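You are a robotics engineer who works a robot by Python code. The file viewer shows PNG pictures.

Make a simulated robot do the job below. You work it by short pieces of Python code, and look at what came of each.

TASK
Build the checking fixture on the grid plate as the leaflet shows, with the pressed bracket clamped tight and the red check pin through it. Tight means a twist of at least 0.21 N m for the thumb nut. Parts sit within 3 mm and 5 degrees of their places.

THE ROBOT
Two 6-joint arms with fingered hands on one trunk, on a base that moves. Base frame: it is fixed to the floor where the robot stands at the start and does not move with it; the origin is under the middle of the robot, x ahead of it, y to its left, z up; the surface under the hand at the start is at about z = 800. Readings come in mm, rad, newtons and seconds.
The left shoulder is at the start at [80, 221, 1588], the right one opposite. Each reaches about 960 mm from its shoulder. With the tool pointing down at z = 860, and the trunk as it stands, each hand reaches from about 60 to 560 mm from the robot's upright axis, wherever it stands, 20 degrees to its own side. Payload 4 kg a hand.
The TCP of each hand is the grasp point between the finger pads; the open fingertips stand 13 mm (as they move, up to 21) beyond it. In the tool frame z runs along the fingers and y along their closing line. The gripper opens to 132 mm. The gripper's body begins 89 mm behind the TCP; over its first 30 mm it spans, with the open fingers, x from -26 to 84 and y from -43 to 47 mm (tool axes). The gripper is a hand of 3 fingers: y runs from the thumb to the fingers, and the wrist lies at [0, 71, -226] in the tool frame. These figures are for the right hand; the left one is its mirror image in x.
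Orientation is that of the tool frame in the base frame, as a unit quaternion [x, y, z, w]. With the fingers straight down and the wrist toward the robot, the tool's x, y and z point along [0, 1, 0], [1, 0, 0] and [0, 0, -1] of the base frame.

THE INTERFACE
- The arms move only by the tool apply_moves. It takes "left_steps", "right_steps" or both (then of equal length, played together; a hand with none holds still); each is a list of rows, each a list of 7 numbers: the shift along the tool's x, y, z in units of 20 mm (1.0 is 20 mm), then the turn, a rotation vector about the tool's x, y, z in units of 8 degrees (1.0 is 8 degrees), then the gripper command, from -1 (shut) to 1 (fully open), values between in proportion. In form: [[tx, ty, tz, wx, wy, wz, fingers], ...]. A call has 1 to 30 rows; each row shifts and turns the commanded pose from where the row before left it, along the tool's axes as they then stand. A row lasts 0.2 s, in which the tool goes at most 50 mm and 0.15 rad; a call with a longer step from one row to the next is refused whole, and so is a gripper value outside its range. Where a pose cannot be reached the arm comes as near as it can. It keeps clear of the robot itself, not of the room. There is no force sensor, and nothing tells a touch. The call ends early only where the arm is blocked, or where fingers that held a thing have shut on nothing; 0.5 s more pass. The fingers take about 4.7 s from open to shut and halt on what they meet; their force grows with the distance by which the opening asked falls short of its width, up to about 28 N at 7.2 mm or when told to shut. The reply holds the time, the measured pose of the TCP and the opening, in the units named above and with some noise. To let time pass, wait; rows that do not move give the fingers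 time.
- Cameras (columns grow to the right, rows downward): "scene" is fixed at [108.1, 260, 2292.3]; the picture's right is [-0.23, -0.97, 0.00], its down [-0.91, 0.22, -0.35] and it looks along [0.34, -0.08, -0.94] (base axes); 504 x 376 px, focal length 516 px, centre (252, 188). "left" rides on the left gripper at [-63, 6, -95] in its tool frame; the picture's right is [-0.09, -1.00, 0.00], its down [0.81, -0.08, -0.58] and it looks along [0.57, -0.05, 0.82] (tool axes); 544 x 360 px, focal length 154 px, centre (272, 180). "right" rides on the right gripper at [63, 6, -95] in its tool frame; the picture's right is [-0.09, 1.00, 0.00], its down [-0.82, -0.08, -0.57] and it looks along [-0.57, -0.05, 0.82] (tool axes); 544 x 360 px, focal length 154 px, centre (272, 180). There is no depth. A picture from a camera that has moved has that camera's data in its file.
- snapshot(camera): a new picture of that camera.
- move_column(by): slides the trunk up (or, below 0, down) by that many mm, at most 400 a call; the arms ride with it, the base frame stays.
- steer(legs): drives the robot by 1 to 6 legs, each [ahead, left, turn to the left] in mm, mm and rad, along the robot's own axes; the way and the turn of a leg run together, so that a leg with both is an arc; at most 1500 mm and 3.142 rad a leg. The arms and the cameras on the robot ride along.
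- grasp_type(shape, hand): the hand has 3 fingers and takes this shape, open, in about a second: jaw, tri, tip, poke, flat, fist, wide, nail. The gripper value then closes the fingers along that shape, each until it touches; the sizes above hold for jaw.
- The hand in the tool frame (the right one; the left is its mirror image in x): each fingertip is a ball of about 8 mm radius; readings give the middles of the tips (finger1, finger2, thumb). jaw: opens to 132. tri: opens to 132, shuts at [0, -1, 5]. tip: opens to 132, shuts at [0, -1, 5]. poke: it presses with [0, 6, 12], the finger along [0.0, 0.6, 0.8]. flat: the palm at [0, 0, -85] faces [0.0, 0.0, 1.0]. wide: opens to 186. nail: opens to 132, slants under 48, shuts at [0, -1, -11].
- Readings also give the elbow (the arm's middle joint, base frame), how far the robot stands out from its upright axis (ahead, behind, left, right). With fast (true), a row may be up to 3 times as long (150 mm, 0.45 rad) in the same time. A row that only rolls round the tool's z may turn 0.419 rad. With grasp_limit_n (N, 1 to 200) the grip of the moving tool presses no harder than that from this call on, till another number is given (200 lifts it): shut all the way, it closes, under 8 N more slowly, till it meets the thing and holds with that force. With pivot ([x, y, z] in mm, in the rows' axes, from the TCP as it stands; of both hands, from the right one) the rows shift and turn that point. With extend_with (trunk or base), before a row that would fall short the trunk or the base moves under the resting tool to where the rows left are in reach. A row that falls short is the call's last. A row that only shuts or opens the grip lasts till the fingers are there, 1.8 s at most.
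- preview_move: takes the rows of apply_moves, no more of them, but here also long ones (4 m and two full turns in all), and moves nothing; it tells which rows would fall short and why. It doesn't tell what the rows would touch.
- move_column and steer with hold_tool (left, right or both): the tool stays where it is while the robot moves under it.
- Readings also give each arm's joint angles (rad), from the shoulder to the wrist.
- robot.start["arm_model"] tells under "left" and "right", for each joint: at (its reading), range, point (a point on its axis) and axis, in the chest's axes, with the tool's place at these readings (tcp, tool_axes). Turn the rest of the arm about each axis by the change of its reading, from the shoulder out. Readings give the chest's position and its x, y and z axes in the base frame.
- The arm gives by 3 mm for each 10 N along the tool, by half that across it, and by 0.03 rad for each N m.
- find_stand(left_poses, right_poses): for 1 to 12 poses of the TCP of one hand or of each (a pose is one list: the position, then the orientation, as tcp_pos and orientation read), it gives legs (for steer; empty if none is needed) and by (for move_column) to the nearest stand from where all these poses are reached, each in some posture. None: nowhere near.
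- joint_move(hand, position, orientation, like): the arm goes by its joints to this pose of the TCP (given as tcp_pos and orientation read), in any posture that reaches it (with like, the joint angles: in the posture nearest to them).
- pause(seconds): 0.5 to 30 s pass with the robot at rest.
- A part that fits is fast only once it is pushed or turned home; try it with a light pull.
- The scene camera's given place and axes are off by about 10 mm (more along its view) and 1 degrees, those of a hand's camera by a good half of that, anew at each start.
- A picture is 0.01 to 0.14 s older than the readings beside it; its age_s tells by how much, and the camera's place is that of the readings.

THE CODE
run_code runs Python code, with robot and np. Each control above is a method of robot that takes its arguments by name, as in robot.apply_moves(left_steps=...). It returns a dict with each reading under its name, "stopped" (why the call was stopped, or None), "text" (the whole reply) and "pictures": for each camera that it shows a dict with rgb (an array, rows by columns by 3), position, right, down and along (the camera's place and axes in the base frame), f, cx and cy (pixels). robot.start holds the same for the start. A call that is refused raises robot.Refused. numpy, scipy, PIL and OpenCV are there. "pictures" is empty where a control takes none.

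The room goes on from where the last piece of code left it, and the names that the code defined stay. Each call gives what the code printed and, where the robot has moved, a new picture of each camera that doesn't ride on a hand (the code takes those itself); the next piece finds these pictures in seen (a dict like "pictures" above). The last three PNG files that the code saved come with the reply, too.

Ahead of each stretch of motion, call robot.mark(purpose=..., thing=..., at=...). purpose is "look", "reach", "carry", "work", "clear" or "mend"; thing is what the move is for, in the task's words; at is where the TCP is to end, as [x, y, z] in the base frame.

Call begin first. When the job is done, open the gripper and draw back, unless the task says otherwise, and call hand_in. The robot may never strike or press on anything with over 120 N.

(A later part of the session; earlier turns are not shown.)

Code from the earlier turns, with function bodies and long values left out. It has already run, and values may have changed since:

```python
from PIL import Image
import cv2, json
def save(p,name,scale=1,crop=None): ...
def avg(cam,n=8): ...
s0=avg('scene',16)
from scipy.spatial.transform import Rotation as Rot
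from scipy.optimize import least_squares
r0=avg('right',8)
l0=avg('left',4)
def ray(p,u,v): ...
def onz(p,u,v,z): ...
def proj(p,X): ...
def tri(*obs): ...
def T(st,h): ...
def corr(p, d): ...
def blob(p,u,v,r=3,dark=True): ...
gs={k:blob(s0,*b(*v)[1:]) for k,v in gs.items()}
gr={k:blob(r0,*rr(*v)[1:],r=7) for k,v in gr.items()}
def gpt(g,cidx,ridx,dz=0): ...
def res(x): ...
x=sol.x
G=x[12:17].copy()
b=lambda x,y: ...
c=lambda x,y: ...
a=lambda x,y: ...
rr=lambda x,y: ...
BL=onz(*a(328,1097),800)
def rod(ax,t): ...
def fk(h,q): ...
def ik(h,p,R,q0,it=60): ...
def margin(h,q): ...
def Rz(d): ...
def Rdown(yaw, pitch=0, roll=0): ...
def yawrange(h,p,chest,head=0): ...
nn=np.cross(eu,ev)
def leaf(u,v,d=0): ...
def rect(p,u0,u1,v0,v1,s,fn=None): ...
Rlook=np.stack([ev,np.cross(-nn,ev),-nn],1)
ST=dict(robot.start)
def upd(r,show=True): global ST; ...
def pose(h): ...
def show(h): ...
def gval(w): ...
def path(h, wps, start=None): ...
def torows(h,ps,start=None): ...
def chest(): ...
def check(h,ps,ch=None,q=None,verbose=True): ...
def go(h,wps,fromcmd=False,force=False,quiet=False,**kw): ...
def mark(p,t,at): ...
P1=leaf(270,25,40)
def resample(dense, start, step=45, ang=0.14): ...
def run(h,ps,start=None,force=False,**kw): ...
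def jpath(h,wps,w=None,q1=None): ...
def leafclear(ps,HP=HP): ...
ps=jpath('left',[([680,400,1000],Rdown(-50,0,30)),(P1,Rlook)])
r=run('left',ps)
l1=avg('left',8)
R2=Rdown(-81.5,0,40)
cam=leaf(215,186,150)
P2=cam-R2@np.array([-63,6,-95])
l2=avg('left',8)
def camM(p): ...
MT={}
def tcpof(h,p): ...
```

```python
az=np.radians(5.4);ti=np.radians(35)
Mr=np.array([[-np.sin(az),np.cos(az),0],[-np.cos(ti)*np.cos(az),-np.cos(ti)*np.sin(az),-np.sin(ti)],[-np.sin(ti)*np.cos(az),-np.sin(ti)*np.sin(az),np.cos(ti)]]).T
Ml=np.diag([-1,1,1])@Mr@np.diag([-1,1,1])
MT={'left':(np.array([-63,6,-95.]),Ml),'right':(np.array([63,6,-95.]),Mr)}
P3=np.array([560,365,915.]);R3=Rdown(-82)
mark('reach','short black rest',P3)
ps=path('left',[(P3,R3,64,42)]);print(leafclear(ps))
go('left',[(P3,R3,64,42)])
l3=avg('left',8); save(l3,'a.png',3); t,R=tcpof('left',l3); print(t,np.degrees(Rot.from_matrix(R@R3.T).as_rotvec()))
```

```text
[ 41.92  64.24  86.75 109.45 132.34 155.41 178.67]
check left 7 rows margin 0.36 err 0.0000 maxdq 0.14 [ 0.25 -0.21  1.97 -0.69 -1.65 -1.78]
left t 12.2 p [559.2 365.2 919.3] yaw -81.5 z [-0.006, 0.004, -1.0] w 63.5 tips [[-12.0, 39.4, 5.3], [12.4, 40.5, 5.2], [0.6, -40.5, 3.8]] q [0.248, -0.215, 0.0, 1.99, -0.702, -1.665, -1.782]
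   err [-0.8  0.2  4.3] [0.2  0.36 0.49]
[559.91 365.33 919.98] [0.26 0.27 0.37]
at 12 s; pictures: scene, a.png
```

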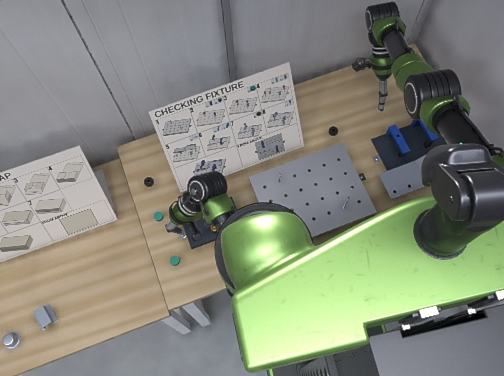

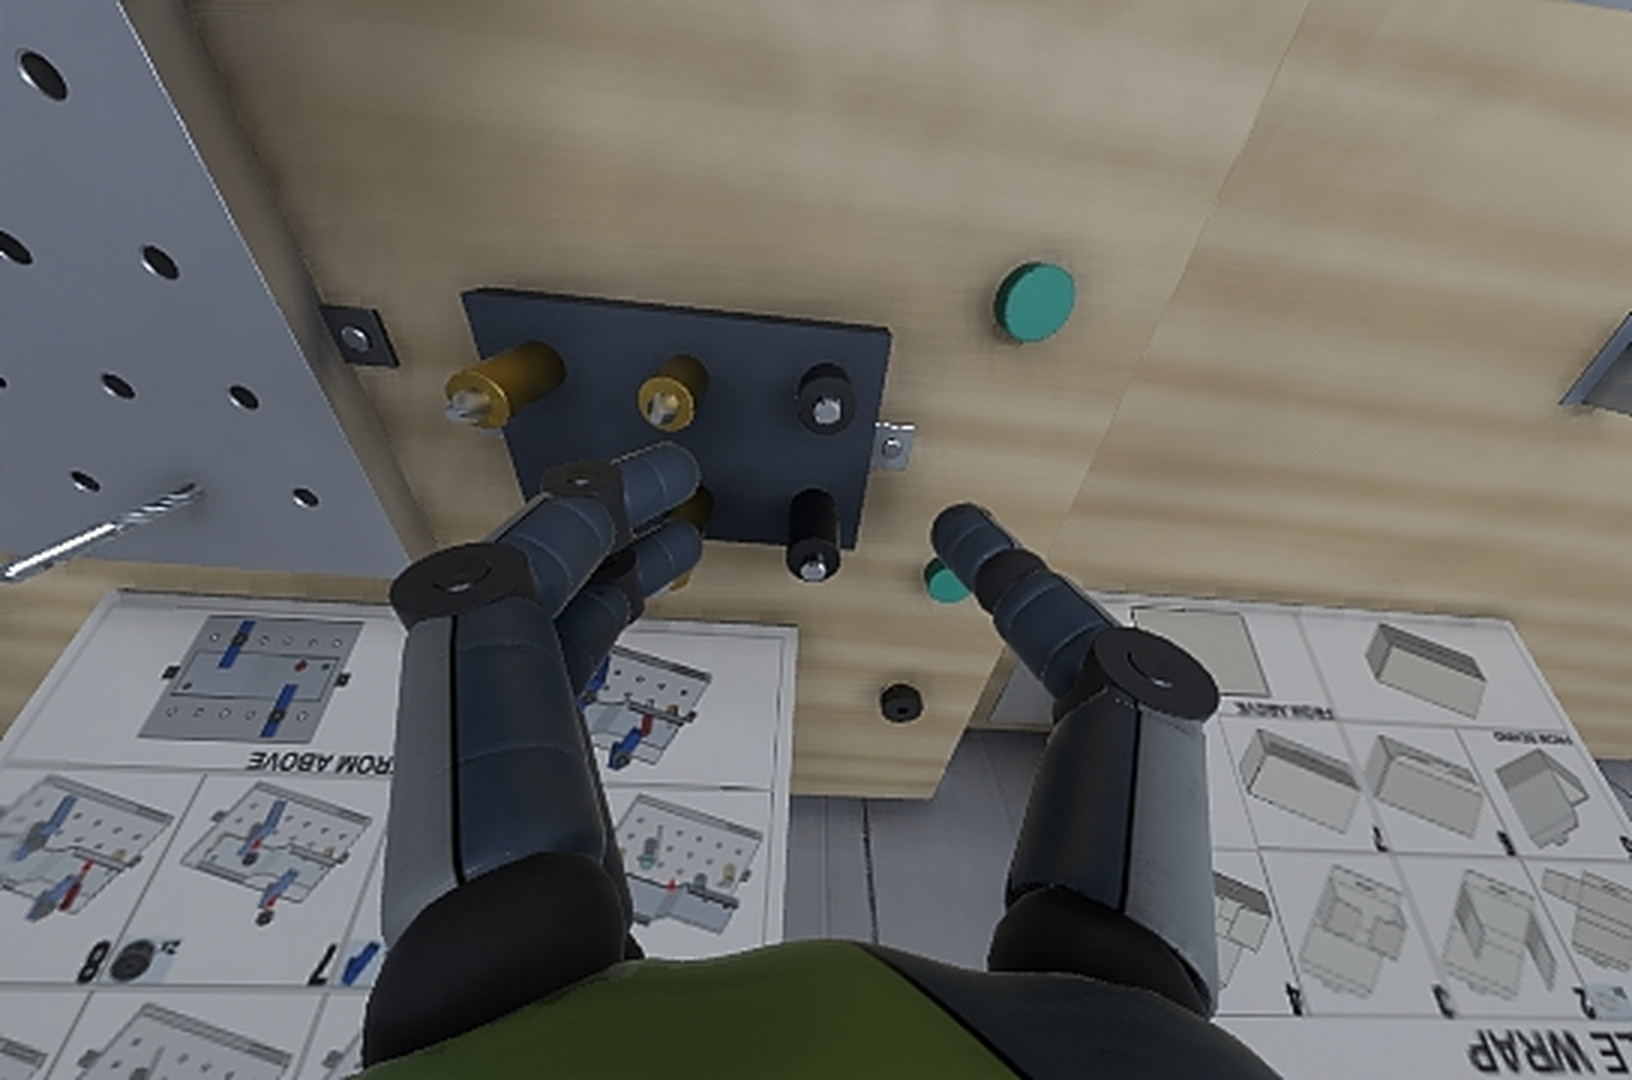

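```python
def zoom(p,name,box,s,gain=1.0,gamma=1.0,curves=(),pts=()):
    im=np.asarray(p['rgb'],float); im=(255*(im*gain/255).clip(0,1)**gamma).astype(np.uint8)
    im=np.array(Image.fromarray(im).crop(box).resize((int((box[2]-box[0])*s),int((box[3]-box[1])*s)),Image.BICUBIC))
    for cv in curves:
        uv=(proj(p,cv)-box[:2])*s-0.5; cv2.polylines(im,[np.round(uv*16).astype(np.int32)],False,(255,40,40),1,cv2.LINE_AA,4)
    for X in pts:
        uv=(proj(p,X)-box[:2])*s-0.5; cv2.drawMarker(im,tuple(int(v) for v in np.round(uv)),(0,255,0),cv2.MARKER_CROSS,14,1)
    Image.fromarray(im).save(name)
zoom(l3,'a.png',(140,85,310,205),9,1.3,0.7); zoom(l3,'b.png',(0,0,150,200),6,1.2,0.8); zoom(s0,'c.png',(170,188,255,255),16,1.2,0.7)
```

```text
at 12 s; pictures: a.png, b.png, c.png
```

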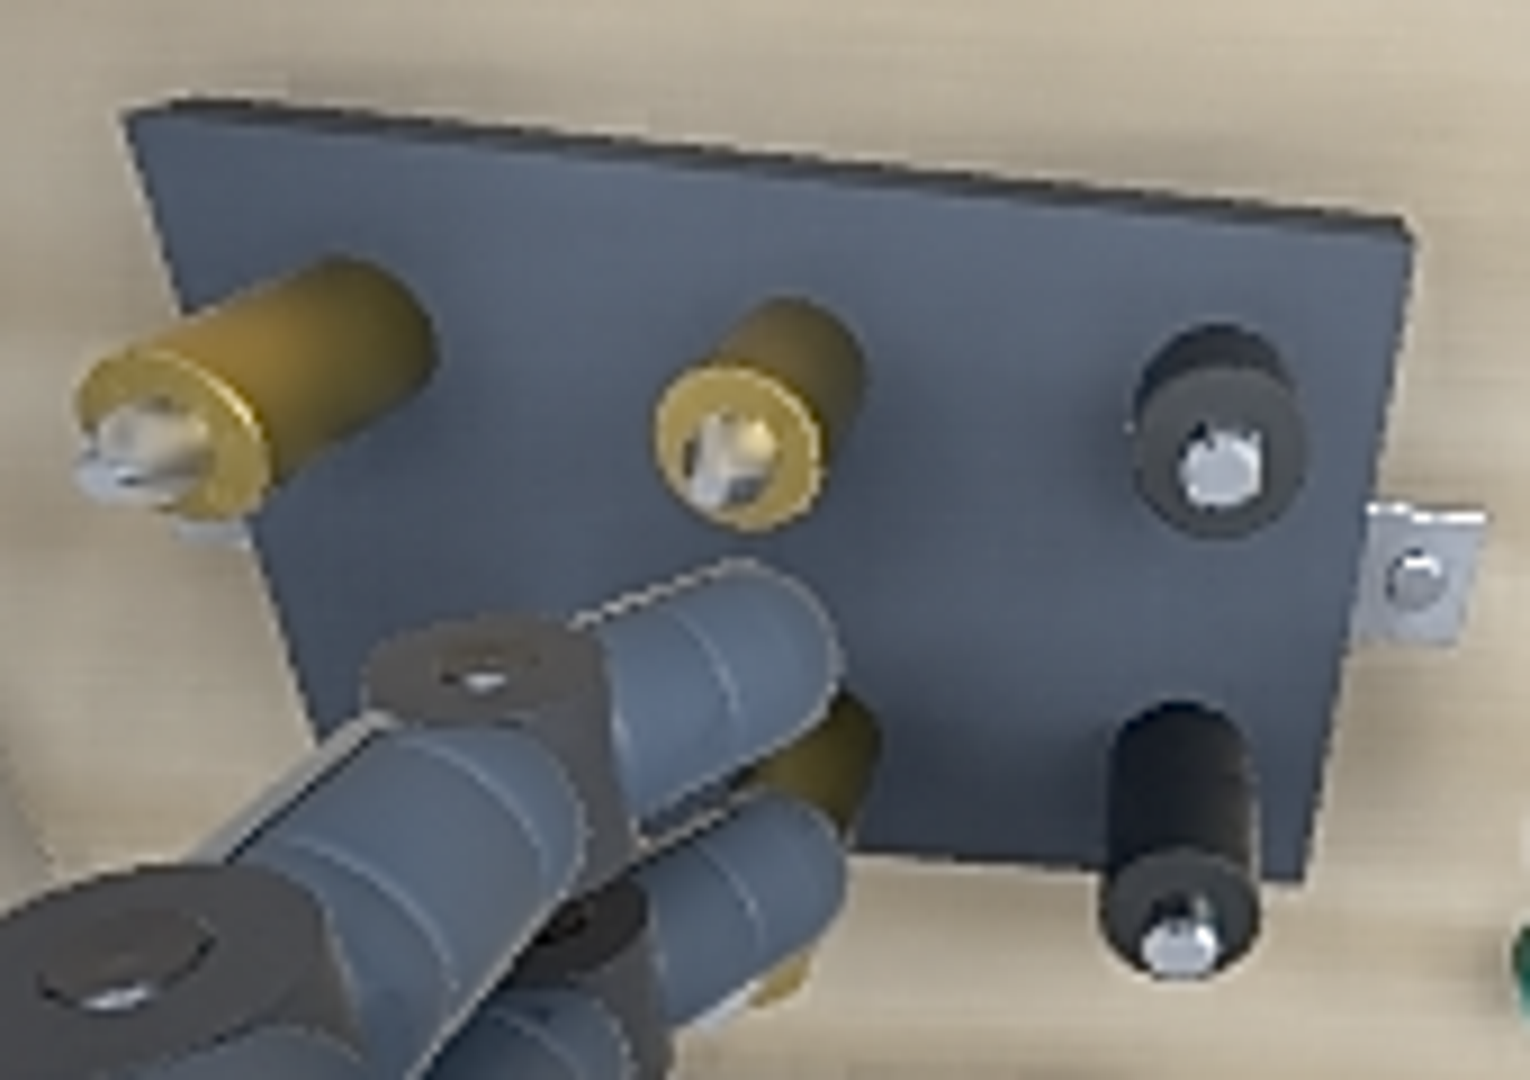

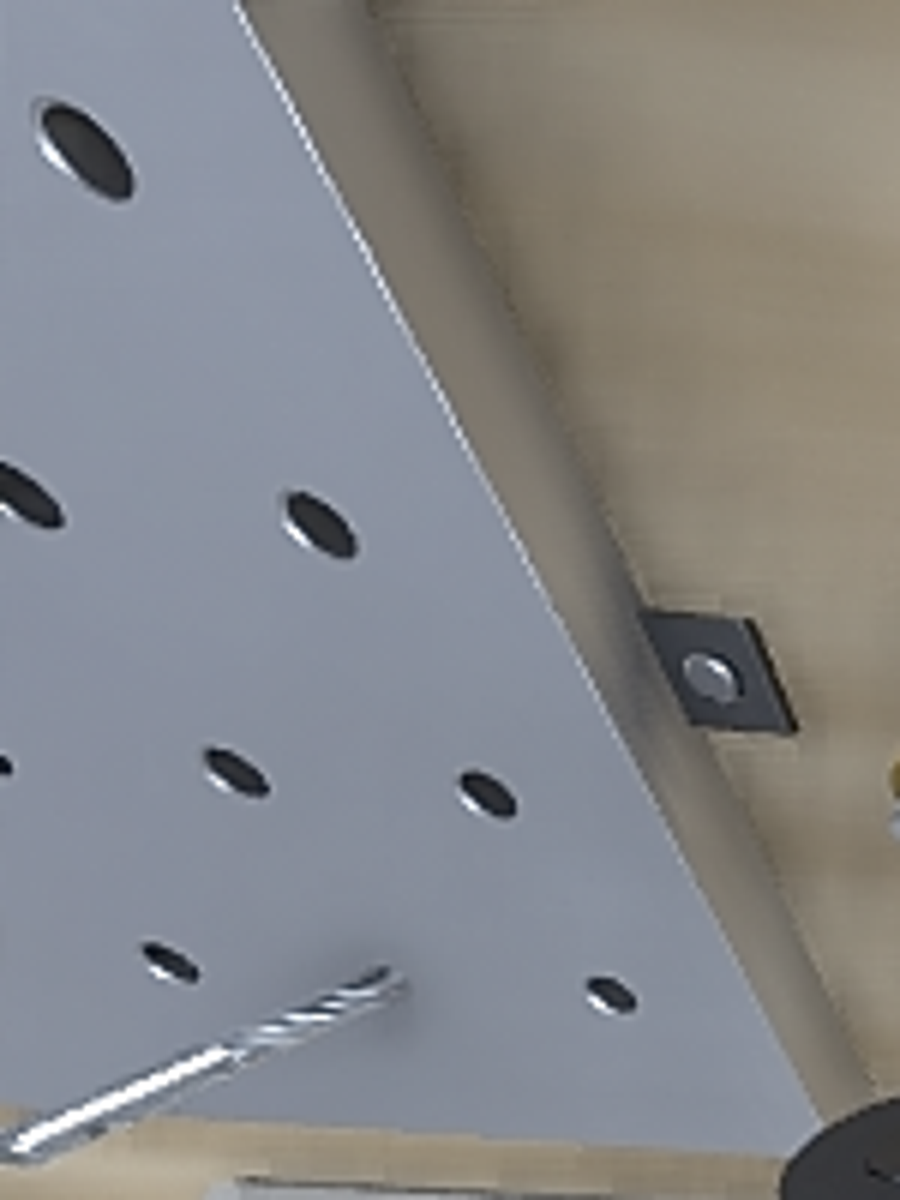

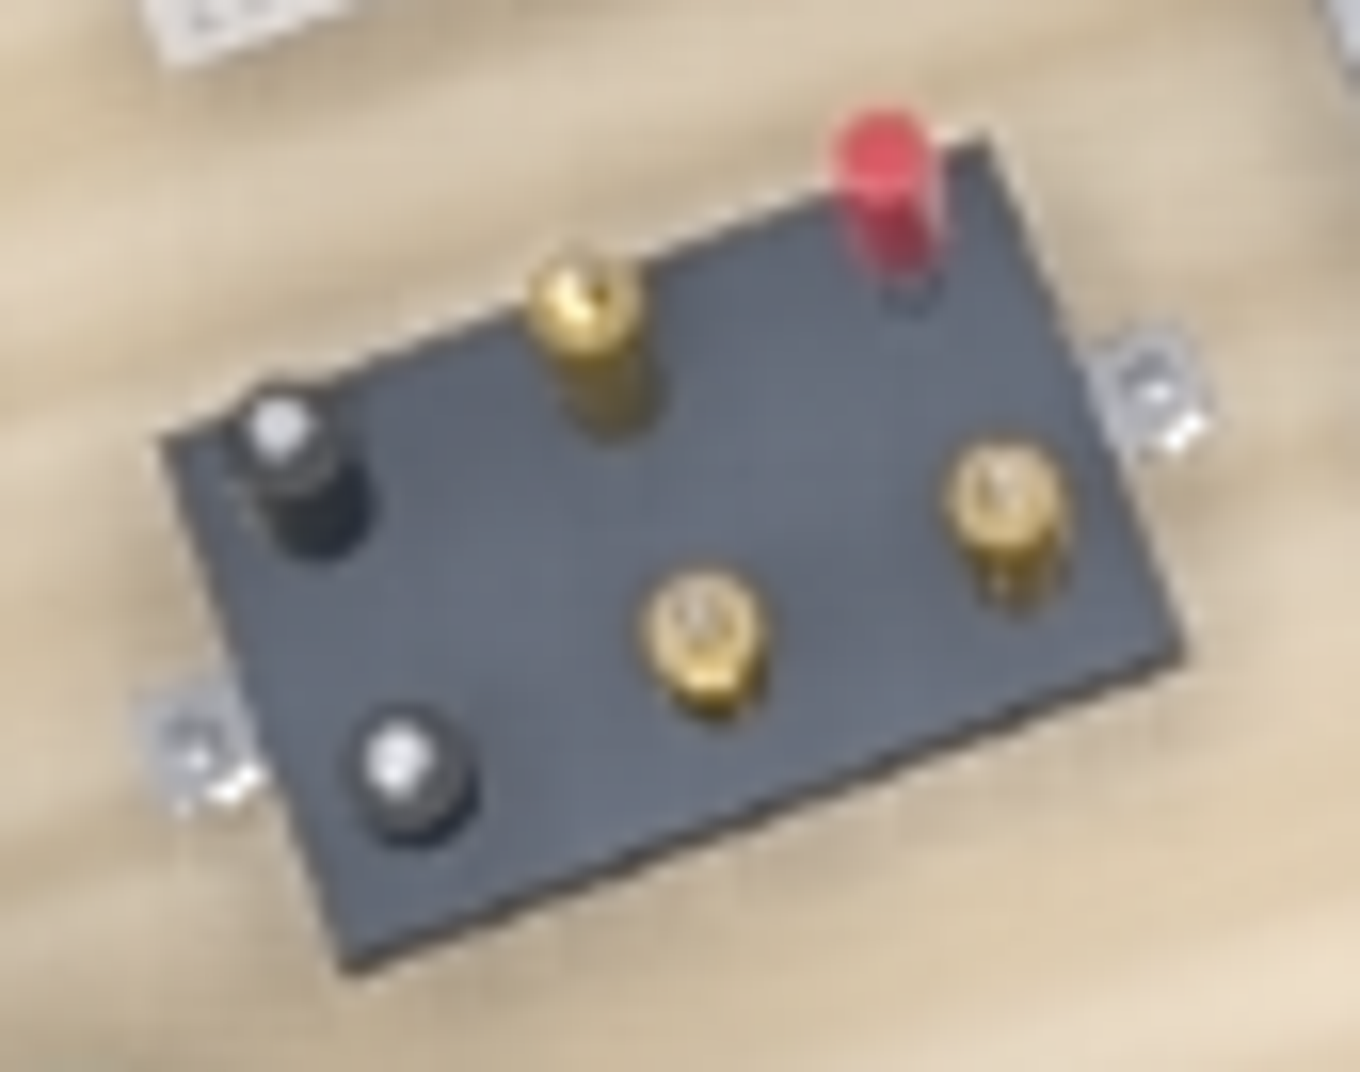

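```python
IM={'s0':('scene',s0),'r0':('right',r0),'l0':('left',l0),'l1':('left',l1),'l2':('left',l2),'l3':('left',l3)}
OBS={}
def ob(im,pt,u,v,s=0.3): OBS[(im,pt)]=(u,v,s)
for k,v in gs.items(): ob('s0',('g',)+k,*v,0.15)
for k,v in gr.items(): ob('r0',('g',)+k,*v,0.4)
for k,v in {(0,3):(82,149),(0,2):(318,524),(0,1):(487,794),(0,0):(611,996),(1,1):(235,772),(2,0):(169,963)}.items(): ob('l3',('g',)+k,v[0]/6,v[1]/6,0.3)
za=lambda x,y:(140+x/9,85+y/9); zc=lambda x,y:(170+x/16,188+y/16)
for n,p,q in [('trayNR',za(122,116),zc(1190,652)),('trayNL',za(1415,240),zc(340,972)),('trayFL',za(1303,884),zc(157,438)),('spigS',za(1221,470),zc(400,762)),('spigT',za(1180,947),zc(281,428)),('tscrew',za(1417,580),zc(196,750)),('g2',(1037/3,302/3),b(278,912)[1:]),('nutL',(902/3,708/3),b(96,358)[1:])]:
    ob('l3',n,*p,0.3);ob('s0',n,*q,0.3)
ob('l3','tabL',710/6,678/6,.4);ob('s0','tabL',*b(872,600)[1:],.4)
for n,o1,o2 in [('tab',b(1587,330),rr(622,148)),('tab2',c(452,514),rr(700,245)),('bh1',c(597,773),rr(546,286)),('bh2',c(714,729),rr(571,345)),('st1',c(623,326),rr(761,351)),('st2',c(848,220),rr(777,457)),('nutR',c(108,282),rr(901,19)),('pc',b(1690,577),rr(441,179)),('pc2',b(1452,90),rr(812,62))]:
    ob('s0',n,*o1[1:],.4);ob('r0',n,*o2[1:],.5)
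KN={'thL':np.array([377.59,622.6,980.61]),'thR':np.array([584.67,-253.01,1045.53])}
ob('s0','thL',102.6,309,1);ob('s0','thR',411.9,152.7,1)
# leaflet patches
def match(pa,pb,u,v,hw=11,sr=7,s=4,fn=None):
    A=rect(pa,u-hw,u+hw,v-hw,v+hw,s,fn).astype(np.float32).mean(2);B=rect(pb,u-hw-sr,u+hw+sr,v-hw-sr,v+hw+sr,s,fn).astype(np.float32).mean(2)
    A=cv2.GaussianBlur(A,(0,0),3);B=cv2.GaussianBlur(B,(0,0),3)
    m=cv2.matchTemplate(B,A,cv2.TM_CCOEFF_NORMED);j,i=np.unravel_index(m.argmax(),m.shape)
    if not(0<i<m.shape[1]-1 and 0<j<m.shape[0]-1): return None
    di=0.5*(m[j,i-1]-m[j,i+1])/(m[j,i-1]-2*m[j,i]+m[j,i+1]);dj=0.5*(m[j-1,i]-m[j+1,i])/(m[j-1,i]-2*m[j,i]+m[j+1,i])
    return u+(i+di)/s-sr,v+(j+dj)/s-sr,m.max()
for ia,ib,L in [('l2','l1',[(212,118),(196,120),(168,120),(212,30),(195,30),(168,30),(170,68),(140,55),(242,58),(270,68),(150,12),(200,12),(245,12),(388,60),(205,109)]),('l2','l3',[(94,210),(84,228),(120,245),(58,235),(286,225),(327,263),(352,244),(262,245),(286,252),(300,203),(70,165),(28,158),(338,142),(365,165),(246,137),(265,160),(312,118)])]:
    for u,v in L:
        m=match(IM[ia][1],IM[ib][1],u,v); print(ib,u,v,m and np.round([m[0]-u,m[1]-v,m[2]],2))
        if m and m[2]>0.88:
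            ob(ia,('L',u,v),*proj(IM[ia][1],leaf(u,v)),0.3);ob(ib,('L',u,v),*proj(IM[ib][1],leaf(m[0],m[1])),0.3)
zoom(l3,'a.png',(195,135,355,215),10,1.4,0.7); zoom(l2,'b.png',(140,130,400,210),6.5,1.4,0.7); zoom(r0,'c.png',(140,125,400,205),6.5,1,0.8)
```

```text
l1 212 118 [-0.27 -2.57  0.99]
l1 196 120 [-0.68 -2.45  0.98]
l1 168 120 [-1.5  -2.54  0.97]
l1 212 30 [ 0.22 -5.75  0.96]
l1 195 30 [-0.32 -5.64  0.95]
l1 168 30 [-1.05 -5.77  0.97]
l1 170 68 [-1.12 -4.31  0.97]
l1 140 55 [-1.92 -4.61  0.97]
l1 242 58 [ 0.82 -4.9   0.97]
l1 270 68 [ 1.72 -4.44  0.92]
l1 150 12 [-1.84 -6.1   0.87]
l1 200 12 [-0.08 -6.25  0.97]
l1 245 12 [ 1.2  -6.45  0.97]
l1 388 60 [ 5.32 -5.09  0.99]
l1 205 109 [-0.39 -2.64  0.98]
l3 94 210 [-2.66  6.33  0.98]
l3 84 228 [-2.42  6.25  0.98]
l3 120 245 [-1.92  6.51  0.68]
l3 58 235 [-2.28  6.28  0.99]
l3 286 225 [-2.19  6.85  0.98]
l3 327 263 None
l3 352 244 [-2.15  6.69  0.98]
l3 262 245 [-2.12  6.71  0.99]
l3 286 252 [-2.11  6.72  0.93]
l3 300 203 [-2.95  6.8   0.77]
l3 70 165 [-3.12  6.04  0.97]
l3 28 158 [-3.21  5.79  0.99]
l3 338 142 [-2.32  5.9   0.37]
l3 365 165 [-2.07  6.37  0.97]
l3 246 137 [-2.58  5.81  0.99]
l3 265 160 [-2.57  6.05  0.93]
l3 312 118 None
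at 12 s; pictures: a.png, b.png, c.png
```

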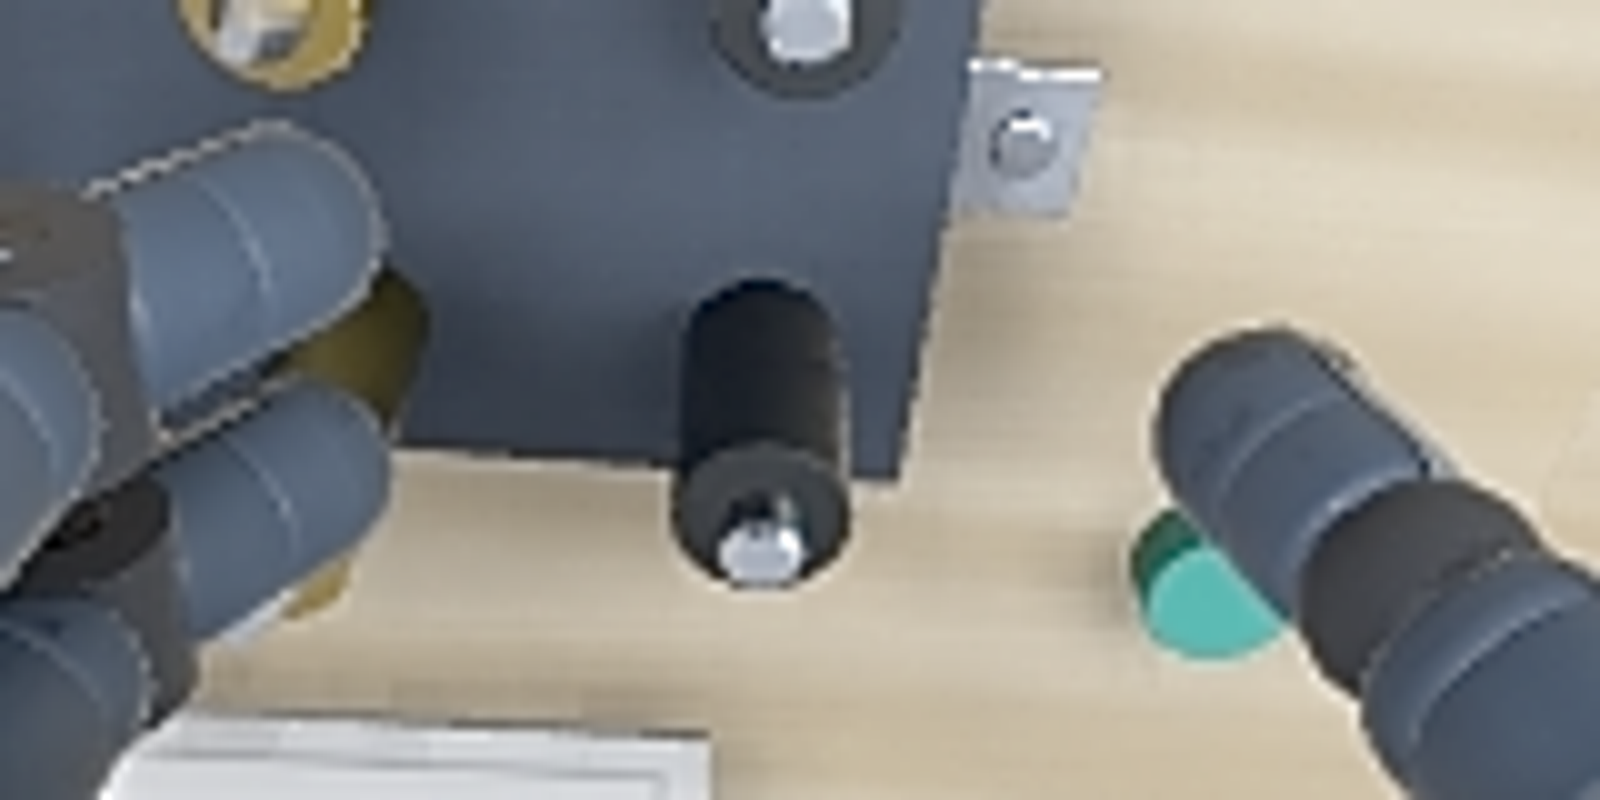

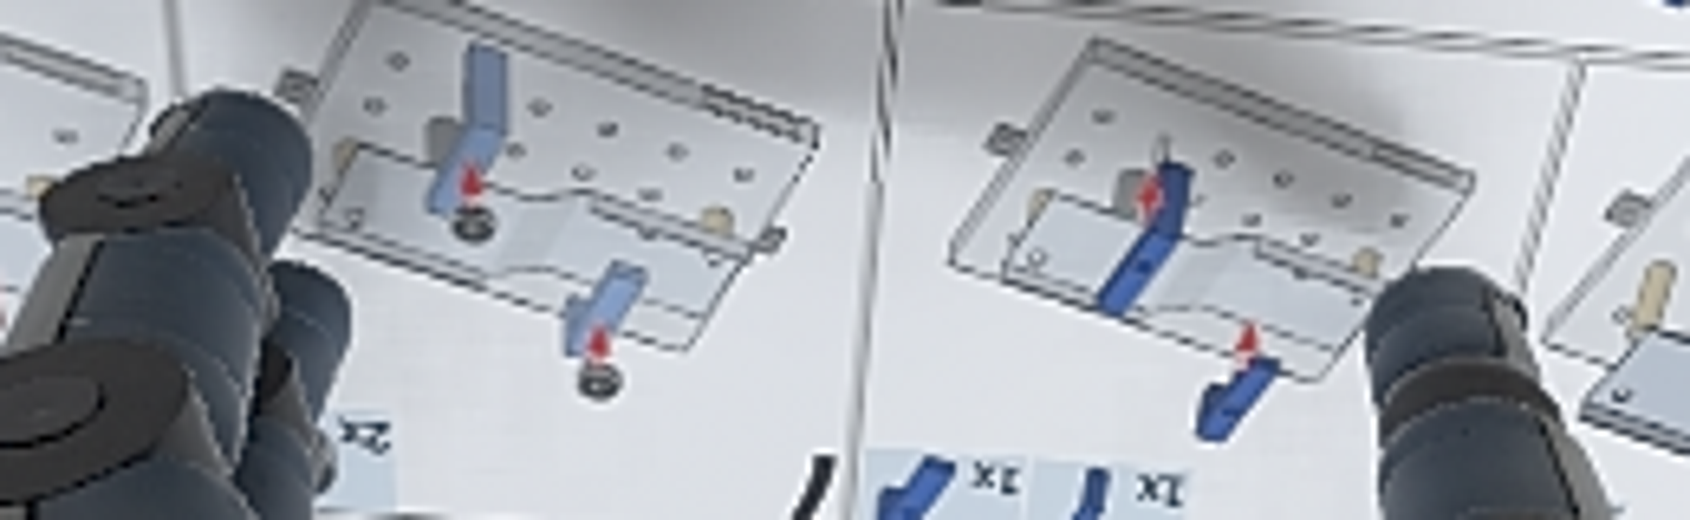

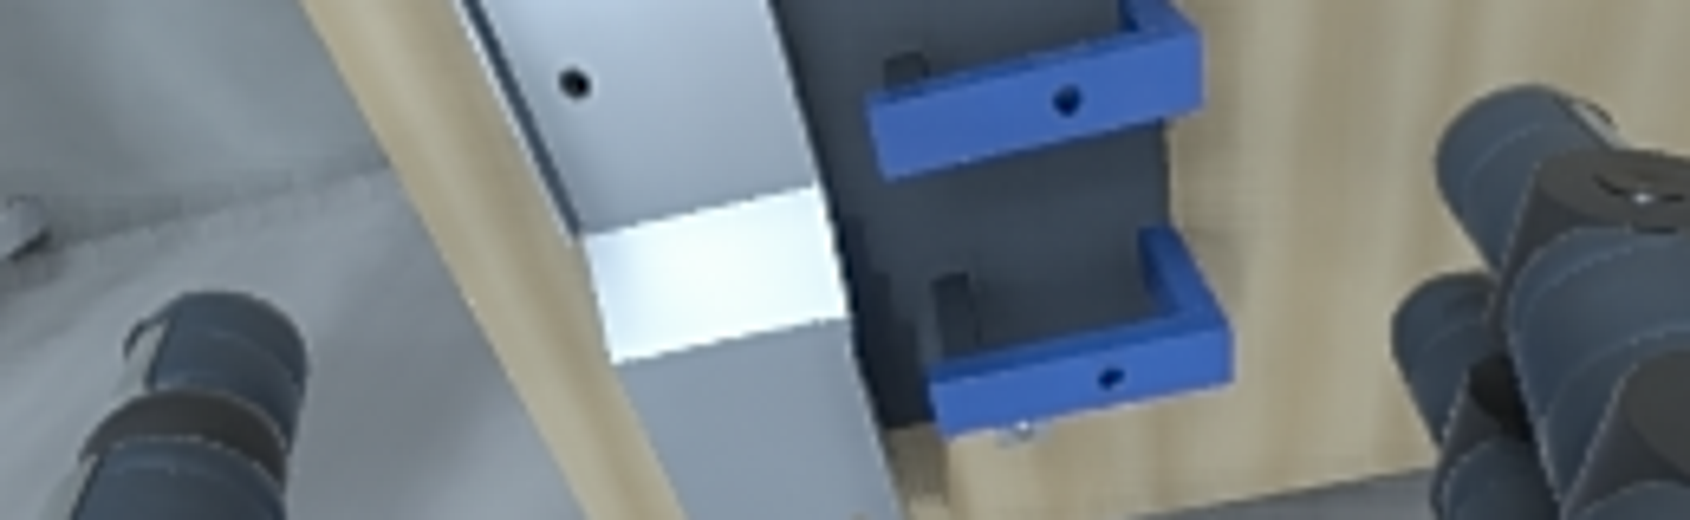

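```python
BALL=[]
def ball(im,cen,pts,org,s,kind): BALL.append((im,np.array(cen,float),np.array(pts)/s+org,kind))
ball('l3',(-12,39.4,5.3),[(270,126),(330,145),(368,190),(380,240),(365,285),(330,320)],(195,135),10,0)
ball('l3',(12.4,40.5,5.2),[(320,387),(365,402),(390,450),(380,500),(350,535)],(195,135),10,0)
ball('l3',(0.6,-40.5,3.8),[(1270,327),(1210,343),(1168,385),(1154,435),(1168,490)],(195,135),10,1)
ball('l2',(-11.6,74.5,5.4),[(240,88),(285,105),(311,150),(308,190)],(140,130),6.5,0)
ball('l2',(11.6,73.2,5.6),[(295,261),(335,278),(351,315)],(140,130),6.5,0)
ball('l2',(0.1,-75,4.5),[(1440,267),(1395,282),(1366,320),(1367,355)],(140,130),6.5,1)
ball('r0',(-0.2,-75.5,4.8),[(220,292),(270,305),(300,335),(306,370)],(140,125),6.5,1)
ball('r0',(11.8,73.6,5),[(1525,85),(1475,102),(1443,138),(1438,175)],(140,125),6.5,0)
ball('r0',(-12,73.9,5.3),[(1455,273),(1412,290),(1392,330)],(140,125),6.5,0)
CAL={'scene':x[:6].copy(),'left':np.zeros(6),'right':x[6:12].copy()}; PT={}; DI={}
def cc(p,h):
    return corr(p,CAL[h])
def ci(n): return corr(cc(IM[n][1],IM[n][0]),DI.get(n,np.zeros(6)))
def bundle(sp=0.15,sr=0.0005,verbose=True):
    global G,RB
    from collections import Counter
    cnt=Counter(k[1] for k in OBS)
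    free=[k for k in cnt if k[0]!='g' or isinstance(k,str)]; free=[k for k in free if k not in KN and cnt[k]>1]
    ims=[n for n in IM if IM[n][0]!='scene' and any(k[0]==n for k in OBS)]
    for k in free:
        if k not in PT: PT[k]=tri(*[(cc(IM[i][1],IM[i][0]),*o[:2]) for (i,kk),o in OBS.items() if kk==k])[0]
    x0=np.r_[CAL['scene'],CAL['left'],CAL['right'],G[:4],8,8.5,np.concatenate([PT[k] for k in free]),np.zeros(6*len(ims))]
    byim={}
    for (i,k),o in OBS.items():
        if k in free or k in KN or (k[0]=='g' and not isinstance(k,str)): byim.setdefault(i,[]).append((k,o))
    TP={i:tcpof(*IM[i]) for i in {bb[0] for bb in BALL}}
    def res(x,rep=False):
        cal={'scene':x[:6],'left':x[6:12],'right':x[12:18]};g=np.r_[x[18:22],50];P=dict(zip(free,x[24:24+3*len(free)].reshape(-1,3)));P.update(KN)
        D=dict(zip(ims,x[24+3*len(free):].reshape(-1,6)))
        r=[x[:3]/0.02,x[3:6]/[10,10,20],x[6:9]/.01,x[9:12]/6,x[12:15]/.01,x[15:18]/6,(x[22:24]-[8,8.5])/.5]
        g0=gpt(g,0,0);gc=gpt(g,1,0)-g0;gr_=gpt(g,0,1)-g0
        for i,L in byim.items():
            p=corr(IM[i][1],cal[IM[i][0]])
            if i in D: p=corr(p,D[i]);r.append(D[i]/[sr,sr,sr,sp,sp,sp])
            X=np.array([P[k] if k in P else g0+gc*k[1]+gr_*k[2] for k,o in L]);O=np.array([o for k,o in L])
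            e=proj(p,X)-O[:,:2]; r.append((e/O[:,2:]).ravel())
            if rep: print(i,len(L),'rms %.2f'%np.sqrt((e**2).mean()),[(L[j][0],e[j].round(1).tolist()) for j in range(len(L)) if np.abs(e[j]).max()>2.5*O[j,2]], (np.r_[np.degrees(D[i][:3]),D[i][3:]] if i in D else ''))
        for i,cen,uv,kind in BALL:
            p=corr(IM[i][1],cal[IM[i][0]]);t,R=TP[i];C=t+R@cen-p['position']
            d=p['along']+np.outer((uv[:,0]-p['cx'])/p['f'],p['right'])+np.outer((uv[:,1]-p['cy'])/p['f'],p['down']);d/=np.linalg.norm(d,axis=1)[:,None]
            e=np.linalg.norm(np.cross(d,C),axis=1)-x[22+kind]; r.append(e/0.7)
        return np.concatenate(r)
    sol=least_squares(res,x0,x_scale='jac',loss='soft_l1',f_scale=2,max_nfev=25);x=sol.x
    sd=np.sqrt(np.diag(np.linalg.pinv(sol.jac.T@sol.jac)))
    CAL.update({'scene':x[:6],'left':x[6:12],'right':x[12:18]});G=np.r_[x[18:22],50];RB=x[22:24];PT.update(dict(zip(free,x[24:24+3*len(free)].reshape(-1,3))));DI.update(dict(zip(ims,x[24+3*len(free):].reshape(-1,6))))
    if verbose: res(x,True)
    for j,h in enumerate(CAL): print(h,np.degrees(CAL[h][:3]),CAL[h][3:],'sd',np.degrees(sd[6*j:6*j+3]),sd[6*j+3:6*j+6])
    print('G',G[:3],np.degrees(G[3]),sd[18:21],'balls',RB,'cost',sol.cost)
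bundle()
for k,v in PT.items():
    if isinstance(k,str): print(k,v)
```

```text
s0 42 rms 0.18 [] 
r0 12 rms 0.09 [] [-0.    0.    0.    0.01  0.01  0.  ]
l3 27 rms 0.11 [] [ 0.01  0.02 -0.01  0.06 -0.01  0.1 ]
l2 26 rms 0.08 [] [-0.02 -0.02  0.01 -0.07  0.1  -0.28]
l1 14 rms 0.08 [] [ 0.    0.   -0.    0.01 -0.09  0.17]
scene [ 0.36 -1.51 -0.15] [ -2.35  -0.88 -15.75] sd [0.21 0.21 0.09] [5.83 5.74 1.86]
left [-0.73 -0.    0.04] [-0.81 -2.75 -6.49] sd [0.12 0.1  0.09] [0.44 0.37 0.69]
right [-0.66  0.98  0.44] [-0.77 -1.42  1.24] sd [0.2  0.32 0.17] [1.06 0.64 0.73]
G [609.01  -2.41 819.2 ] 8.281672842907405 [0.74 0.57 0.7 ] balls [7.96 9.36] cost 38.438970877047836
trayNR [551.28 221.9  817.01]
trayNL [527.25 389.97 810.25]
trayFL [635.49 405.1  815.59]
spigS [556.3  368.8  837.28]
spigT [614.3  377.03 866.78]
tscrew [577.28 408.46 806.42]
g2 [501.57 442.49 812.34]
nutL [769.95 481.58 812.41]
tabL [583.81 167.74 805.81]
tab [ 633.11 -172.02  804.86]
tab2 [ 683.36 -237.34  798.87]
bh1 [ 559.53 -252.02  817.93]
bh2 [ 566.7  -301.21  817.46]
st1 [ 724.11 -308.3   852.46]
st2 [ 737.47 -398.21  874.2 ]
nutR [ 805.87 -128.73  816.48]
pc [ 508.21 -177.93  817.22]
pc2 [ 754.97 -142.79  820.2 ]
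at 12 s; pictures: none, as the robot has not moved
```

```python
from scipy.ndimage import map_coordinates
def frame(ax):
    ax=np.array(ax,float);ax/=np.linalg.norm(ax);e1=np.cross([0,1,0],ax);e1/=np.linalg.norm(e1);return e1,np.cross(ax,e1),ax
def circ(c,r,a0=0,a1=360,n=48,ax=(0,0,1)):
    e1,e2,_=frame(ax);t=np.radians(np.linspace(a0,a1,n));return np.array(c,float)+r*(np.outer(np.cos(t),e1)+np.outer(np.sin(t),e2))
def cyl(p,c0,hh,r,ax=(0,0,1),parts='tbs'):
    e1,e2,ax=frame(ax);c0=np.array(c0,float);d=p['position']-c0;a=np.degrees(np.arctan2(d@e2,d@e1));D=np.hypot(d@e1,d@e2);da=np.degrees(np.arccos(min(1,r/D)))
    out=[]
    if 't' in parts: out.append(circ(c0+ax*hh,r,ax=ax))
    bb=circ(c0,r,a-da,a+da,24,ax)
    if 'b' in parts: out.append(bb)
    if 's' in parts: out+= [bb[i]+np.outer(np.linspace(0.1,0.9,10)*hh,ax) for i in (0,-1)]
    return out
def edges(p,cv,sr):
    uv=proj(p,cv);t=np.gradient(uv,axis=0);t/=np.linalg.norm(t,axis=1)[:,None]+1e-9;n=np.stack([t[:,1],-t[:,0]],1)
    s=np.arange(-sr-.5,sr+.51,0.1);Q=uv[:,None]+n[:,None]*s[None,:,None]-0.5
    im=np.asarray(p['rgb'],float)
    V=np.stack([cv2.remap(im[...,k].astype(np.float32),Q[...,0].astype(np.float32),Q[...,1].astype(np.float32),cv2.INTER_CUBIC) for k in range(3)],-1)
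    g=np.linalg.norm(V[:,10:]-V[:,:-10],axis=2);ss=s[5:-5]
    j=(g*np.exp(-0.5*(ss/(1.3*sr))**2)).argmax(1);gm=g[np.arange(len(j)),j]
    w=np.clip(g-0.6*gm[:,None],0,None)*(np.abs(ss[None]-ss[j][:,None])<0.9);off=(w*ss).sum(1)/(w.sum(1)+1e-9)
    ok=(j>0)&(j<len(ss)-1)&(gm>5)&(uv[:,0]>2)&(uv[:,1]>2)&(uv[:,0]<im.shape[1]-2)&(uv[:,1]<im.shape[0]-2)
    return uv+n*off[:,None],n,ok*np.clip(gm/25,0.3,1)
def efit(ps,model,x0,sig=None,srs=(2.5,1.5,1,1),masks=None,verbose=True):
    x=np.array(x0,float);x0=x.copy();sig=np.full(len(x),20.) if sig is None else np.array(sig,float)
    for sr in srs:
        E=[[edges(p,cv,sr) for cv in model(p,x)] for p in ps]
        for p,Ep in zip(ps,E):
            if p.get('mask') is not None:
                for uv,n,w in Ep: w*=~p['mask'][uv[:,1].astype(int).clip(0,359),uv[:,0].astype(int).clip(0,543)]
        def res(x): return np.concatenate([((proj(p,cv)-uv)*n).sum(1)*w/0.3 for p,Ep in zip(ps,E) for cv,(uv,n,w) in zip(model(p,x),Ep)]+[(x-x0)/sig])
        sol=least_squares(res,x,loss='cauchy',f_scale=1.5);x=sol.x
    if verbose:
        f=sol.fun[:-len(x)];f=f[f!=0];print('fit',x,'sd',np.sqrt(np.diag(np.linalg.pinv(sol.jac.T@sol.jac))),'n',len(f),'med %.2f'%(np.median(np.abs(f))*.3))
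    return x
p=ci('l3');sc=ci('s0');ZT=815.5
mod=lambda p,x:cyl(p,[x[0],x[1],ZT],x[2],x[3])
F={};cs=[]
for n,x0 in [('restS',[556.3,368.8,15,11]),('restT',[614.3,377,45,11]),('locS',[564.5,310.5,26,10]),('locM',[573,252,41,10])]:
    F[n]=efit([p],mod,x0);cs+=mod(p,F[n])
mod2=lambda p,x:cyl(p,[x[0],x[1],799.5],x[2],x[3])
F['g2']=efit([p,sc],mod2,[501.5,442.5,12,13])
F['locT']=efit([sc],mod,[622.5,318.5,56,10],[1,1,20,.3]); 
zoom(p,'a.png',(140,85,365,205),7,1.3,0.7,cs+mod2(p,F['g2']))
zoom(sc,'b.png',(170,188,255,255),12,1.2,0.7,sum([mod(sc,F[n]) for n in ('restS','restT','locS','locM','locT')],[]))
```

```text
fit [555.35 368.38  19.75  11.98] sd [0.17 0.09 0.59 0.08] n 90 med 0.10
fit [615.69 377.47  42.67  12.09] sd [0.2  0.09 0.31 0.08] n 90 med 0.13
fit [564.36 308.47  32.37  10.21] sd [0.14 0.09 0.39 0.06] n 88 med 0.12
fit [572.91 248.71  44.87   9.92] sd [0.11 0.13 0.23 0.06] n 85 med 0.15
fit [501.98 443.85  13.3   13.77] sd [0.06 0.11 0.32 0.05] n 184 med 0.15
fit [623.04 316.43  55.99   8.69] sd [0.41 0.23 1.27 0.19] n 87 med 0.19
at 12 s; pictures: a.png, b.png
```

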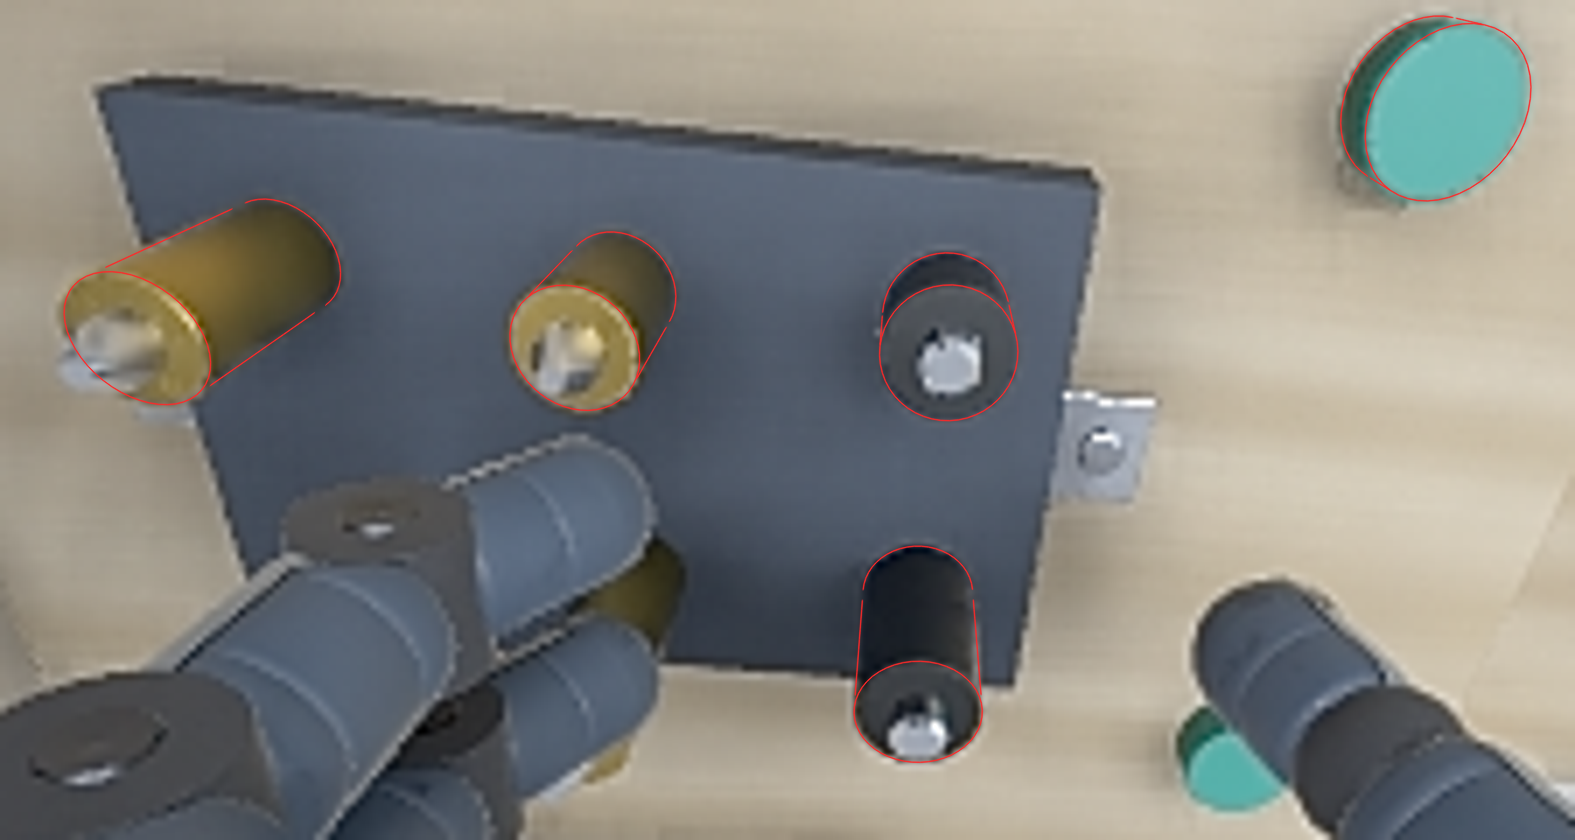

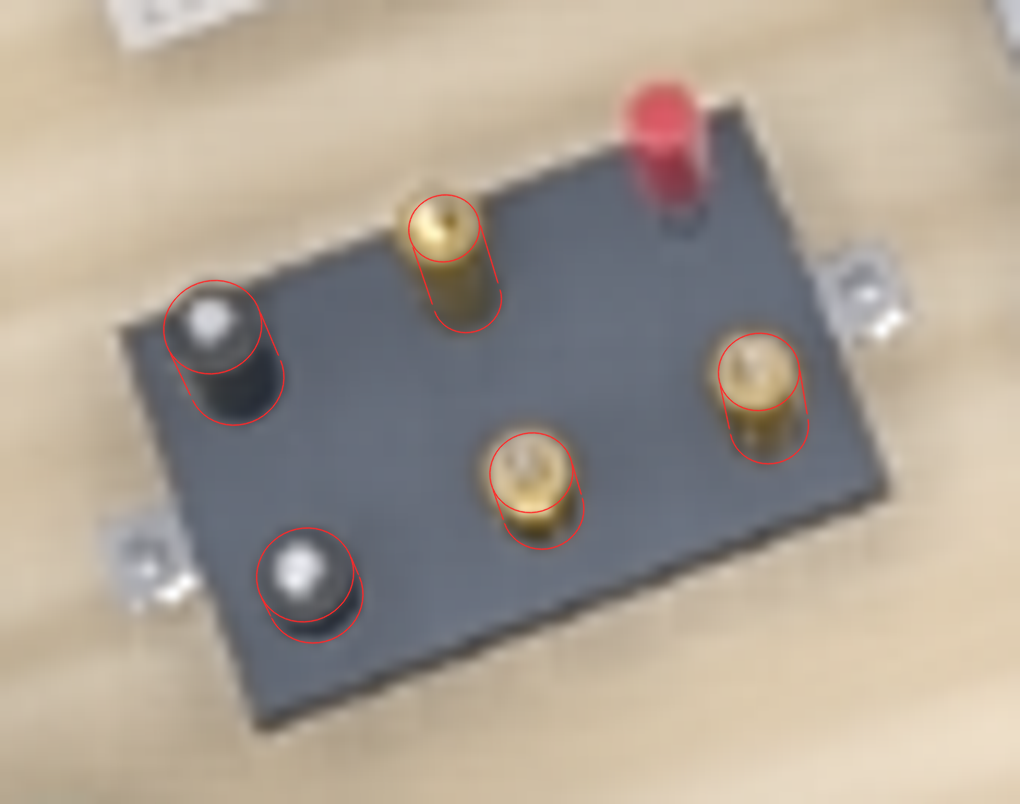

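```python
POSE={}
def refresh(h):
    p=robot.snapshot(camera=h)['pictures'][h]; POSE[h]=tcpof(h,p); return POSE[h]
def pose(h): return refresh(h)
def intool(h,p):
    t,R=tcpof(h,p);q=cc(p,h)
    for k in ('right','down','along'): q[k]=R.T@q[k]
    q['position']=R.T@(q['position']-t);return q
def onplane(p,u,v,n,d):
    o,dd=ray(p,u,v);n=np.array(n,float);return o+dd*(d-o@n)/(dd@n)
pt=intool('left',l3)
print('knuckles',onplane(pt,578/3,480/3,[1,0,0],-21),onplane(pt,461/3,578/3,[1,0,0],-23),onplane(pt,392/3,595/3,[1,0,0],-23),onplane(pt,541/3,483/3,[1,0,0],-21),onplane(pt,1155/3,668/3,[1,0,0],-12))
for p_ in (l1,l2,l3): print(tcpof('left',p_)[0])
c0,C=chest()
for k in [(1,1,20),(1,1,100),(4,2,45),(4,2,130),(0,2,30),(5,1,55),(5,1,130)]:
    print(k,[(y,round(margin('left',q),2)) for y in (-70,-82,-100,-127,-150,-172) for q,n in [ik('left',C.T@(gpt(G,*k)-c0),C.T@Rdown(y),[-.3,0,1.6,-.6,-1.5,-1.2])] if n<1e-3])
RA=Rdown(-127)
Pg=np.r_[F['restS'][:2],835]-2*RA[:,1]
mark('reach','short black rest',Pg)
r=go('left',[(Pg+[0,0,55],Rdown(-112),42),(Pg+[0,0,28],RA,42,14)])
l4=avg('left',6);IM['l4']=('left',l4)
p=cc(l4,'left');zoom(p,'a.png',(0,0,544,360),3,1.2,0.8,sum([mod(p,F[n]) for n in ('restS','restT','locS','locM','locT')],[]))
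```

```text
knuckles [-21.    49.9  -17.74] [-23.    52.11 -49.98] [-23.    58.3  -54.05] [-21.    55.93 -19.99] [-12.   -54.74 -48.5 ]
[ 854.67  134.04 1059.61]
[784.26 186.44 935.97]
[559.91 365.33 919.98]
(1, 1, 20) [(-82, np.float64(0.06)), (-100, np.float64(0.22)), (-127, np.float64(0.5)), (-150, np.float64(0.76)), (-172, np.float64(0.65))]
(1, 1, 100) [(-100, np.float64(0.03)), (-127, np.float64(0.32)), (-150, np.float64(0.57)), (-172, np.float64(0.54))]
(4, 2, 45) [(-100, np.float64(0.03)), (-127, np.float64(0.26)), (-150, np.float64(0.5)), (-172, np.float64(0.74))]
(4, 2, 130) [(-127, np.float64(0.07)), (-150, np.float64(0.31)), (-172, np.float64(0.54))]
(0, 2, 30) [(-82, np.float64(0.03)), (-100, np.float64(0.19)), (-127, np.float64(0.49)), (-150, np.float64(0.71)), (-172, np.float64(0.62))]
(5, 1, 55) [(-82, np.float64(0.02)), (-100, np.float64(0.12)), (-127, np.float64(0.33)), (-150, np.float64(0.55)), (-172, np.float64(0.78))]
(5, 1, 130) [(-127, np.float64(0.16)), (-150, np.float64(0.38)), (-172, np.float64(0.6))]
check left 6 rows margin 0.45 err 0.0001 maxdq 0.14 [ 0.38 -0.34  1.92 -0.41 -1.   -2.48]
left t 14.7 p [553.63 368.74 861.95] yaw -127.1 z [0.004, 0.002, -1.0] w 41.8 tips [[-12.1, 28.1, 5.3], [11.4, 28.5, 4.3], [-0.1, -30.5, 4.6]] q [0.375, -0.354, 0.0, 1.934, -0.412, -0.995, -2.468]
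   err [-2.93 -1.24 -1.05] [ 0.1  -0.22 -0.1 ]
at 15 s; pictures: scene, a.png
```

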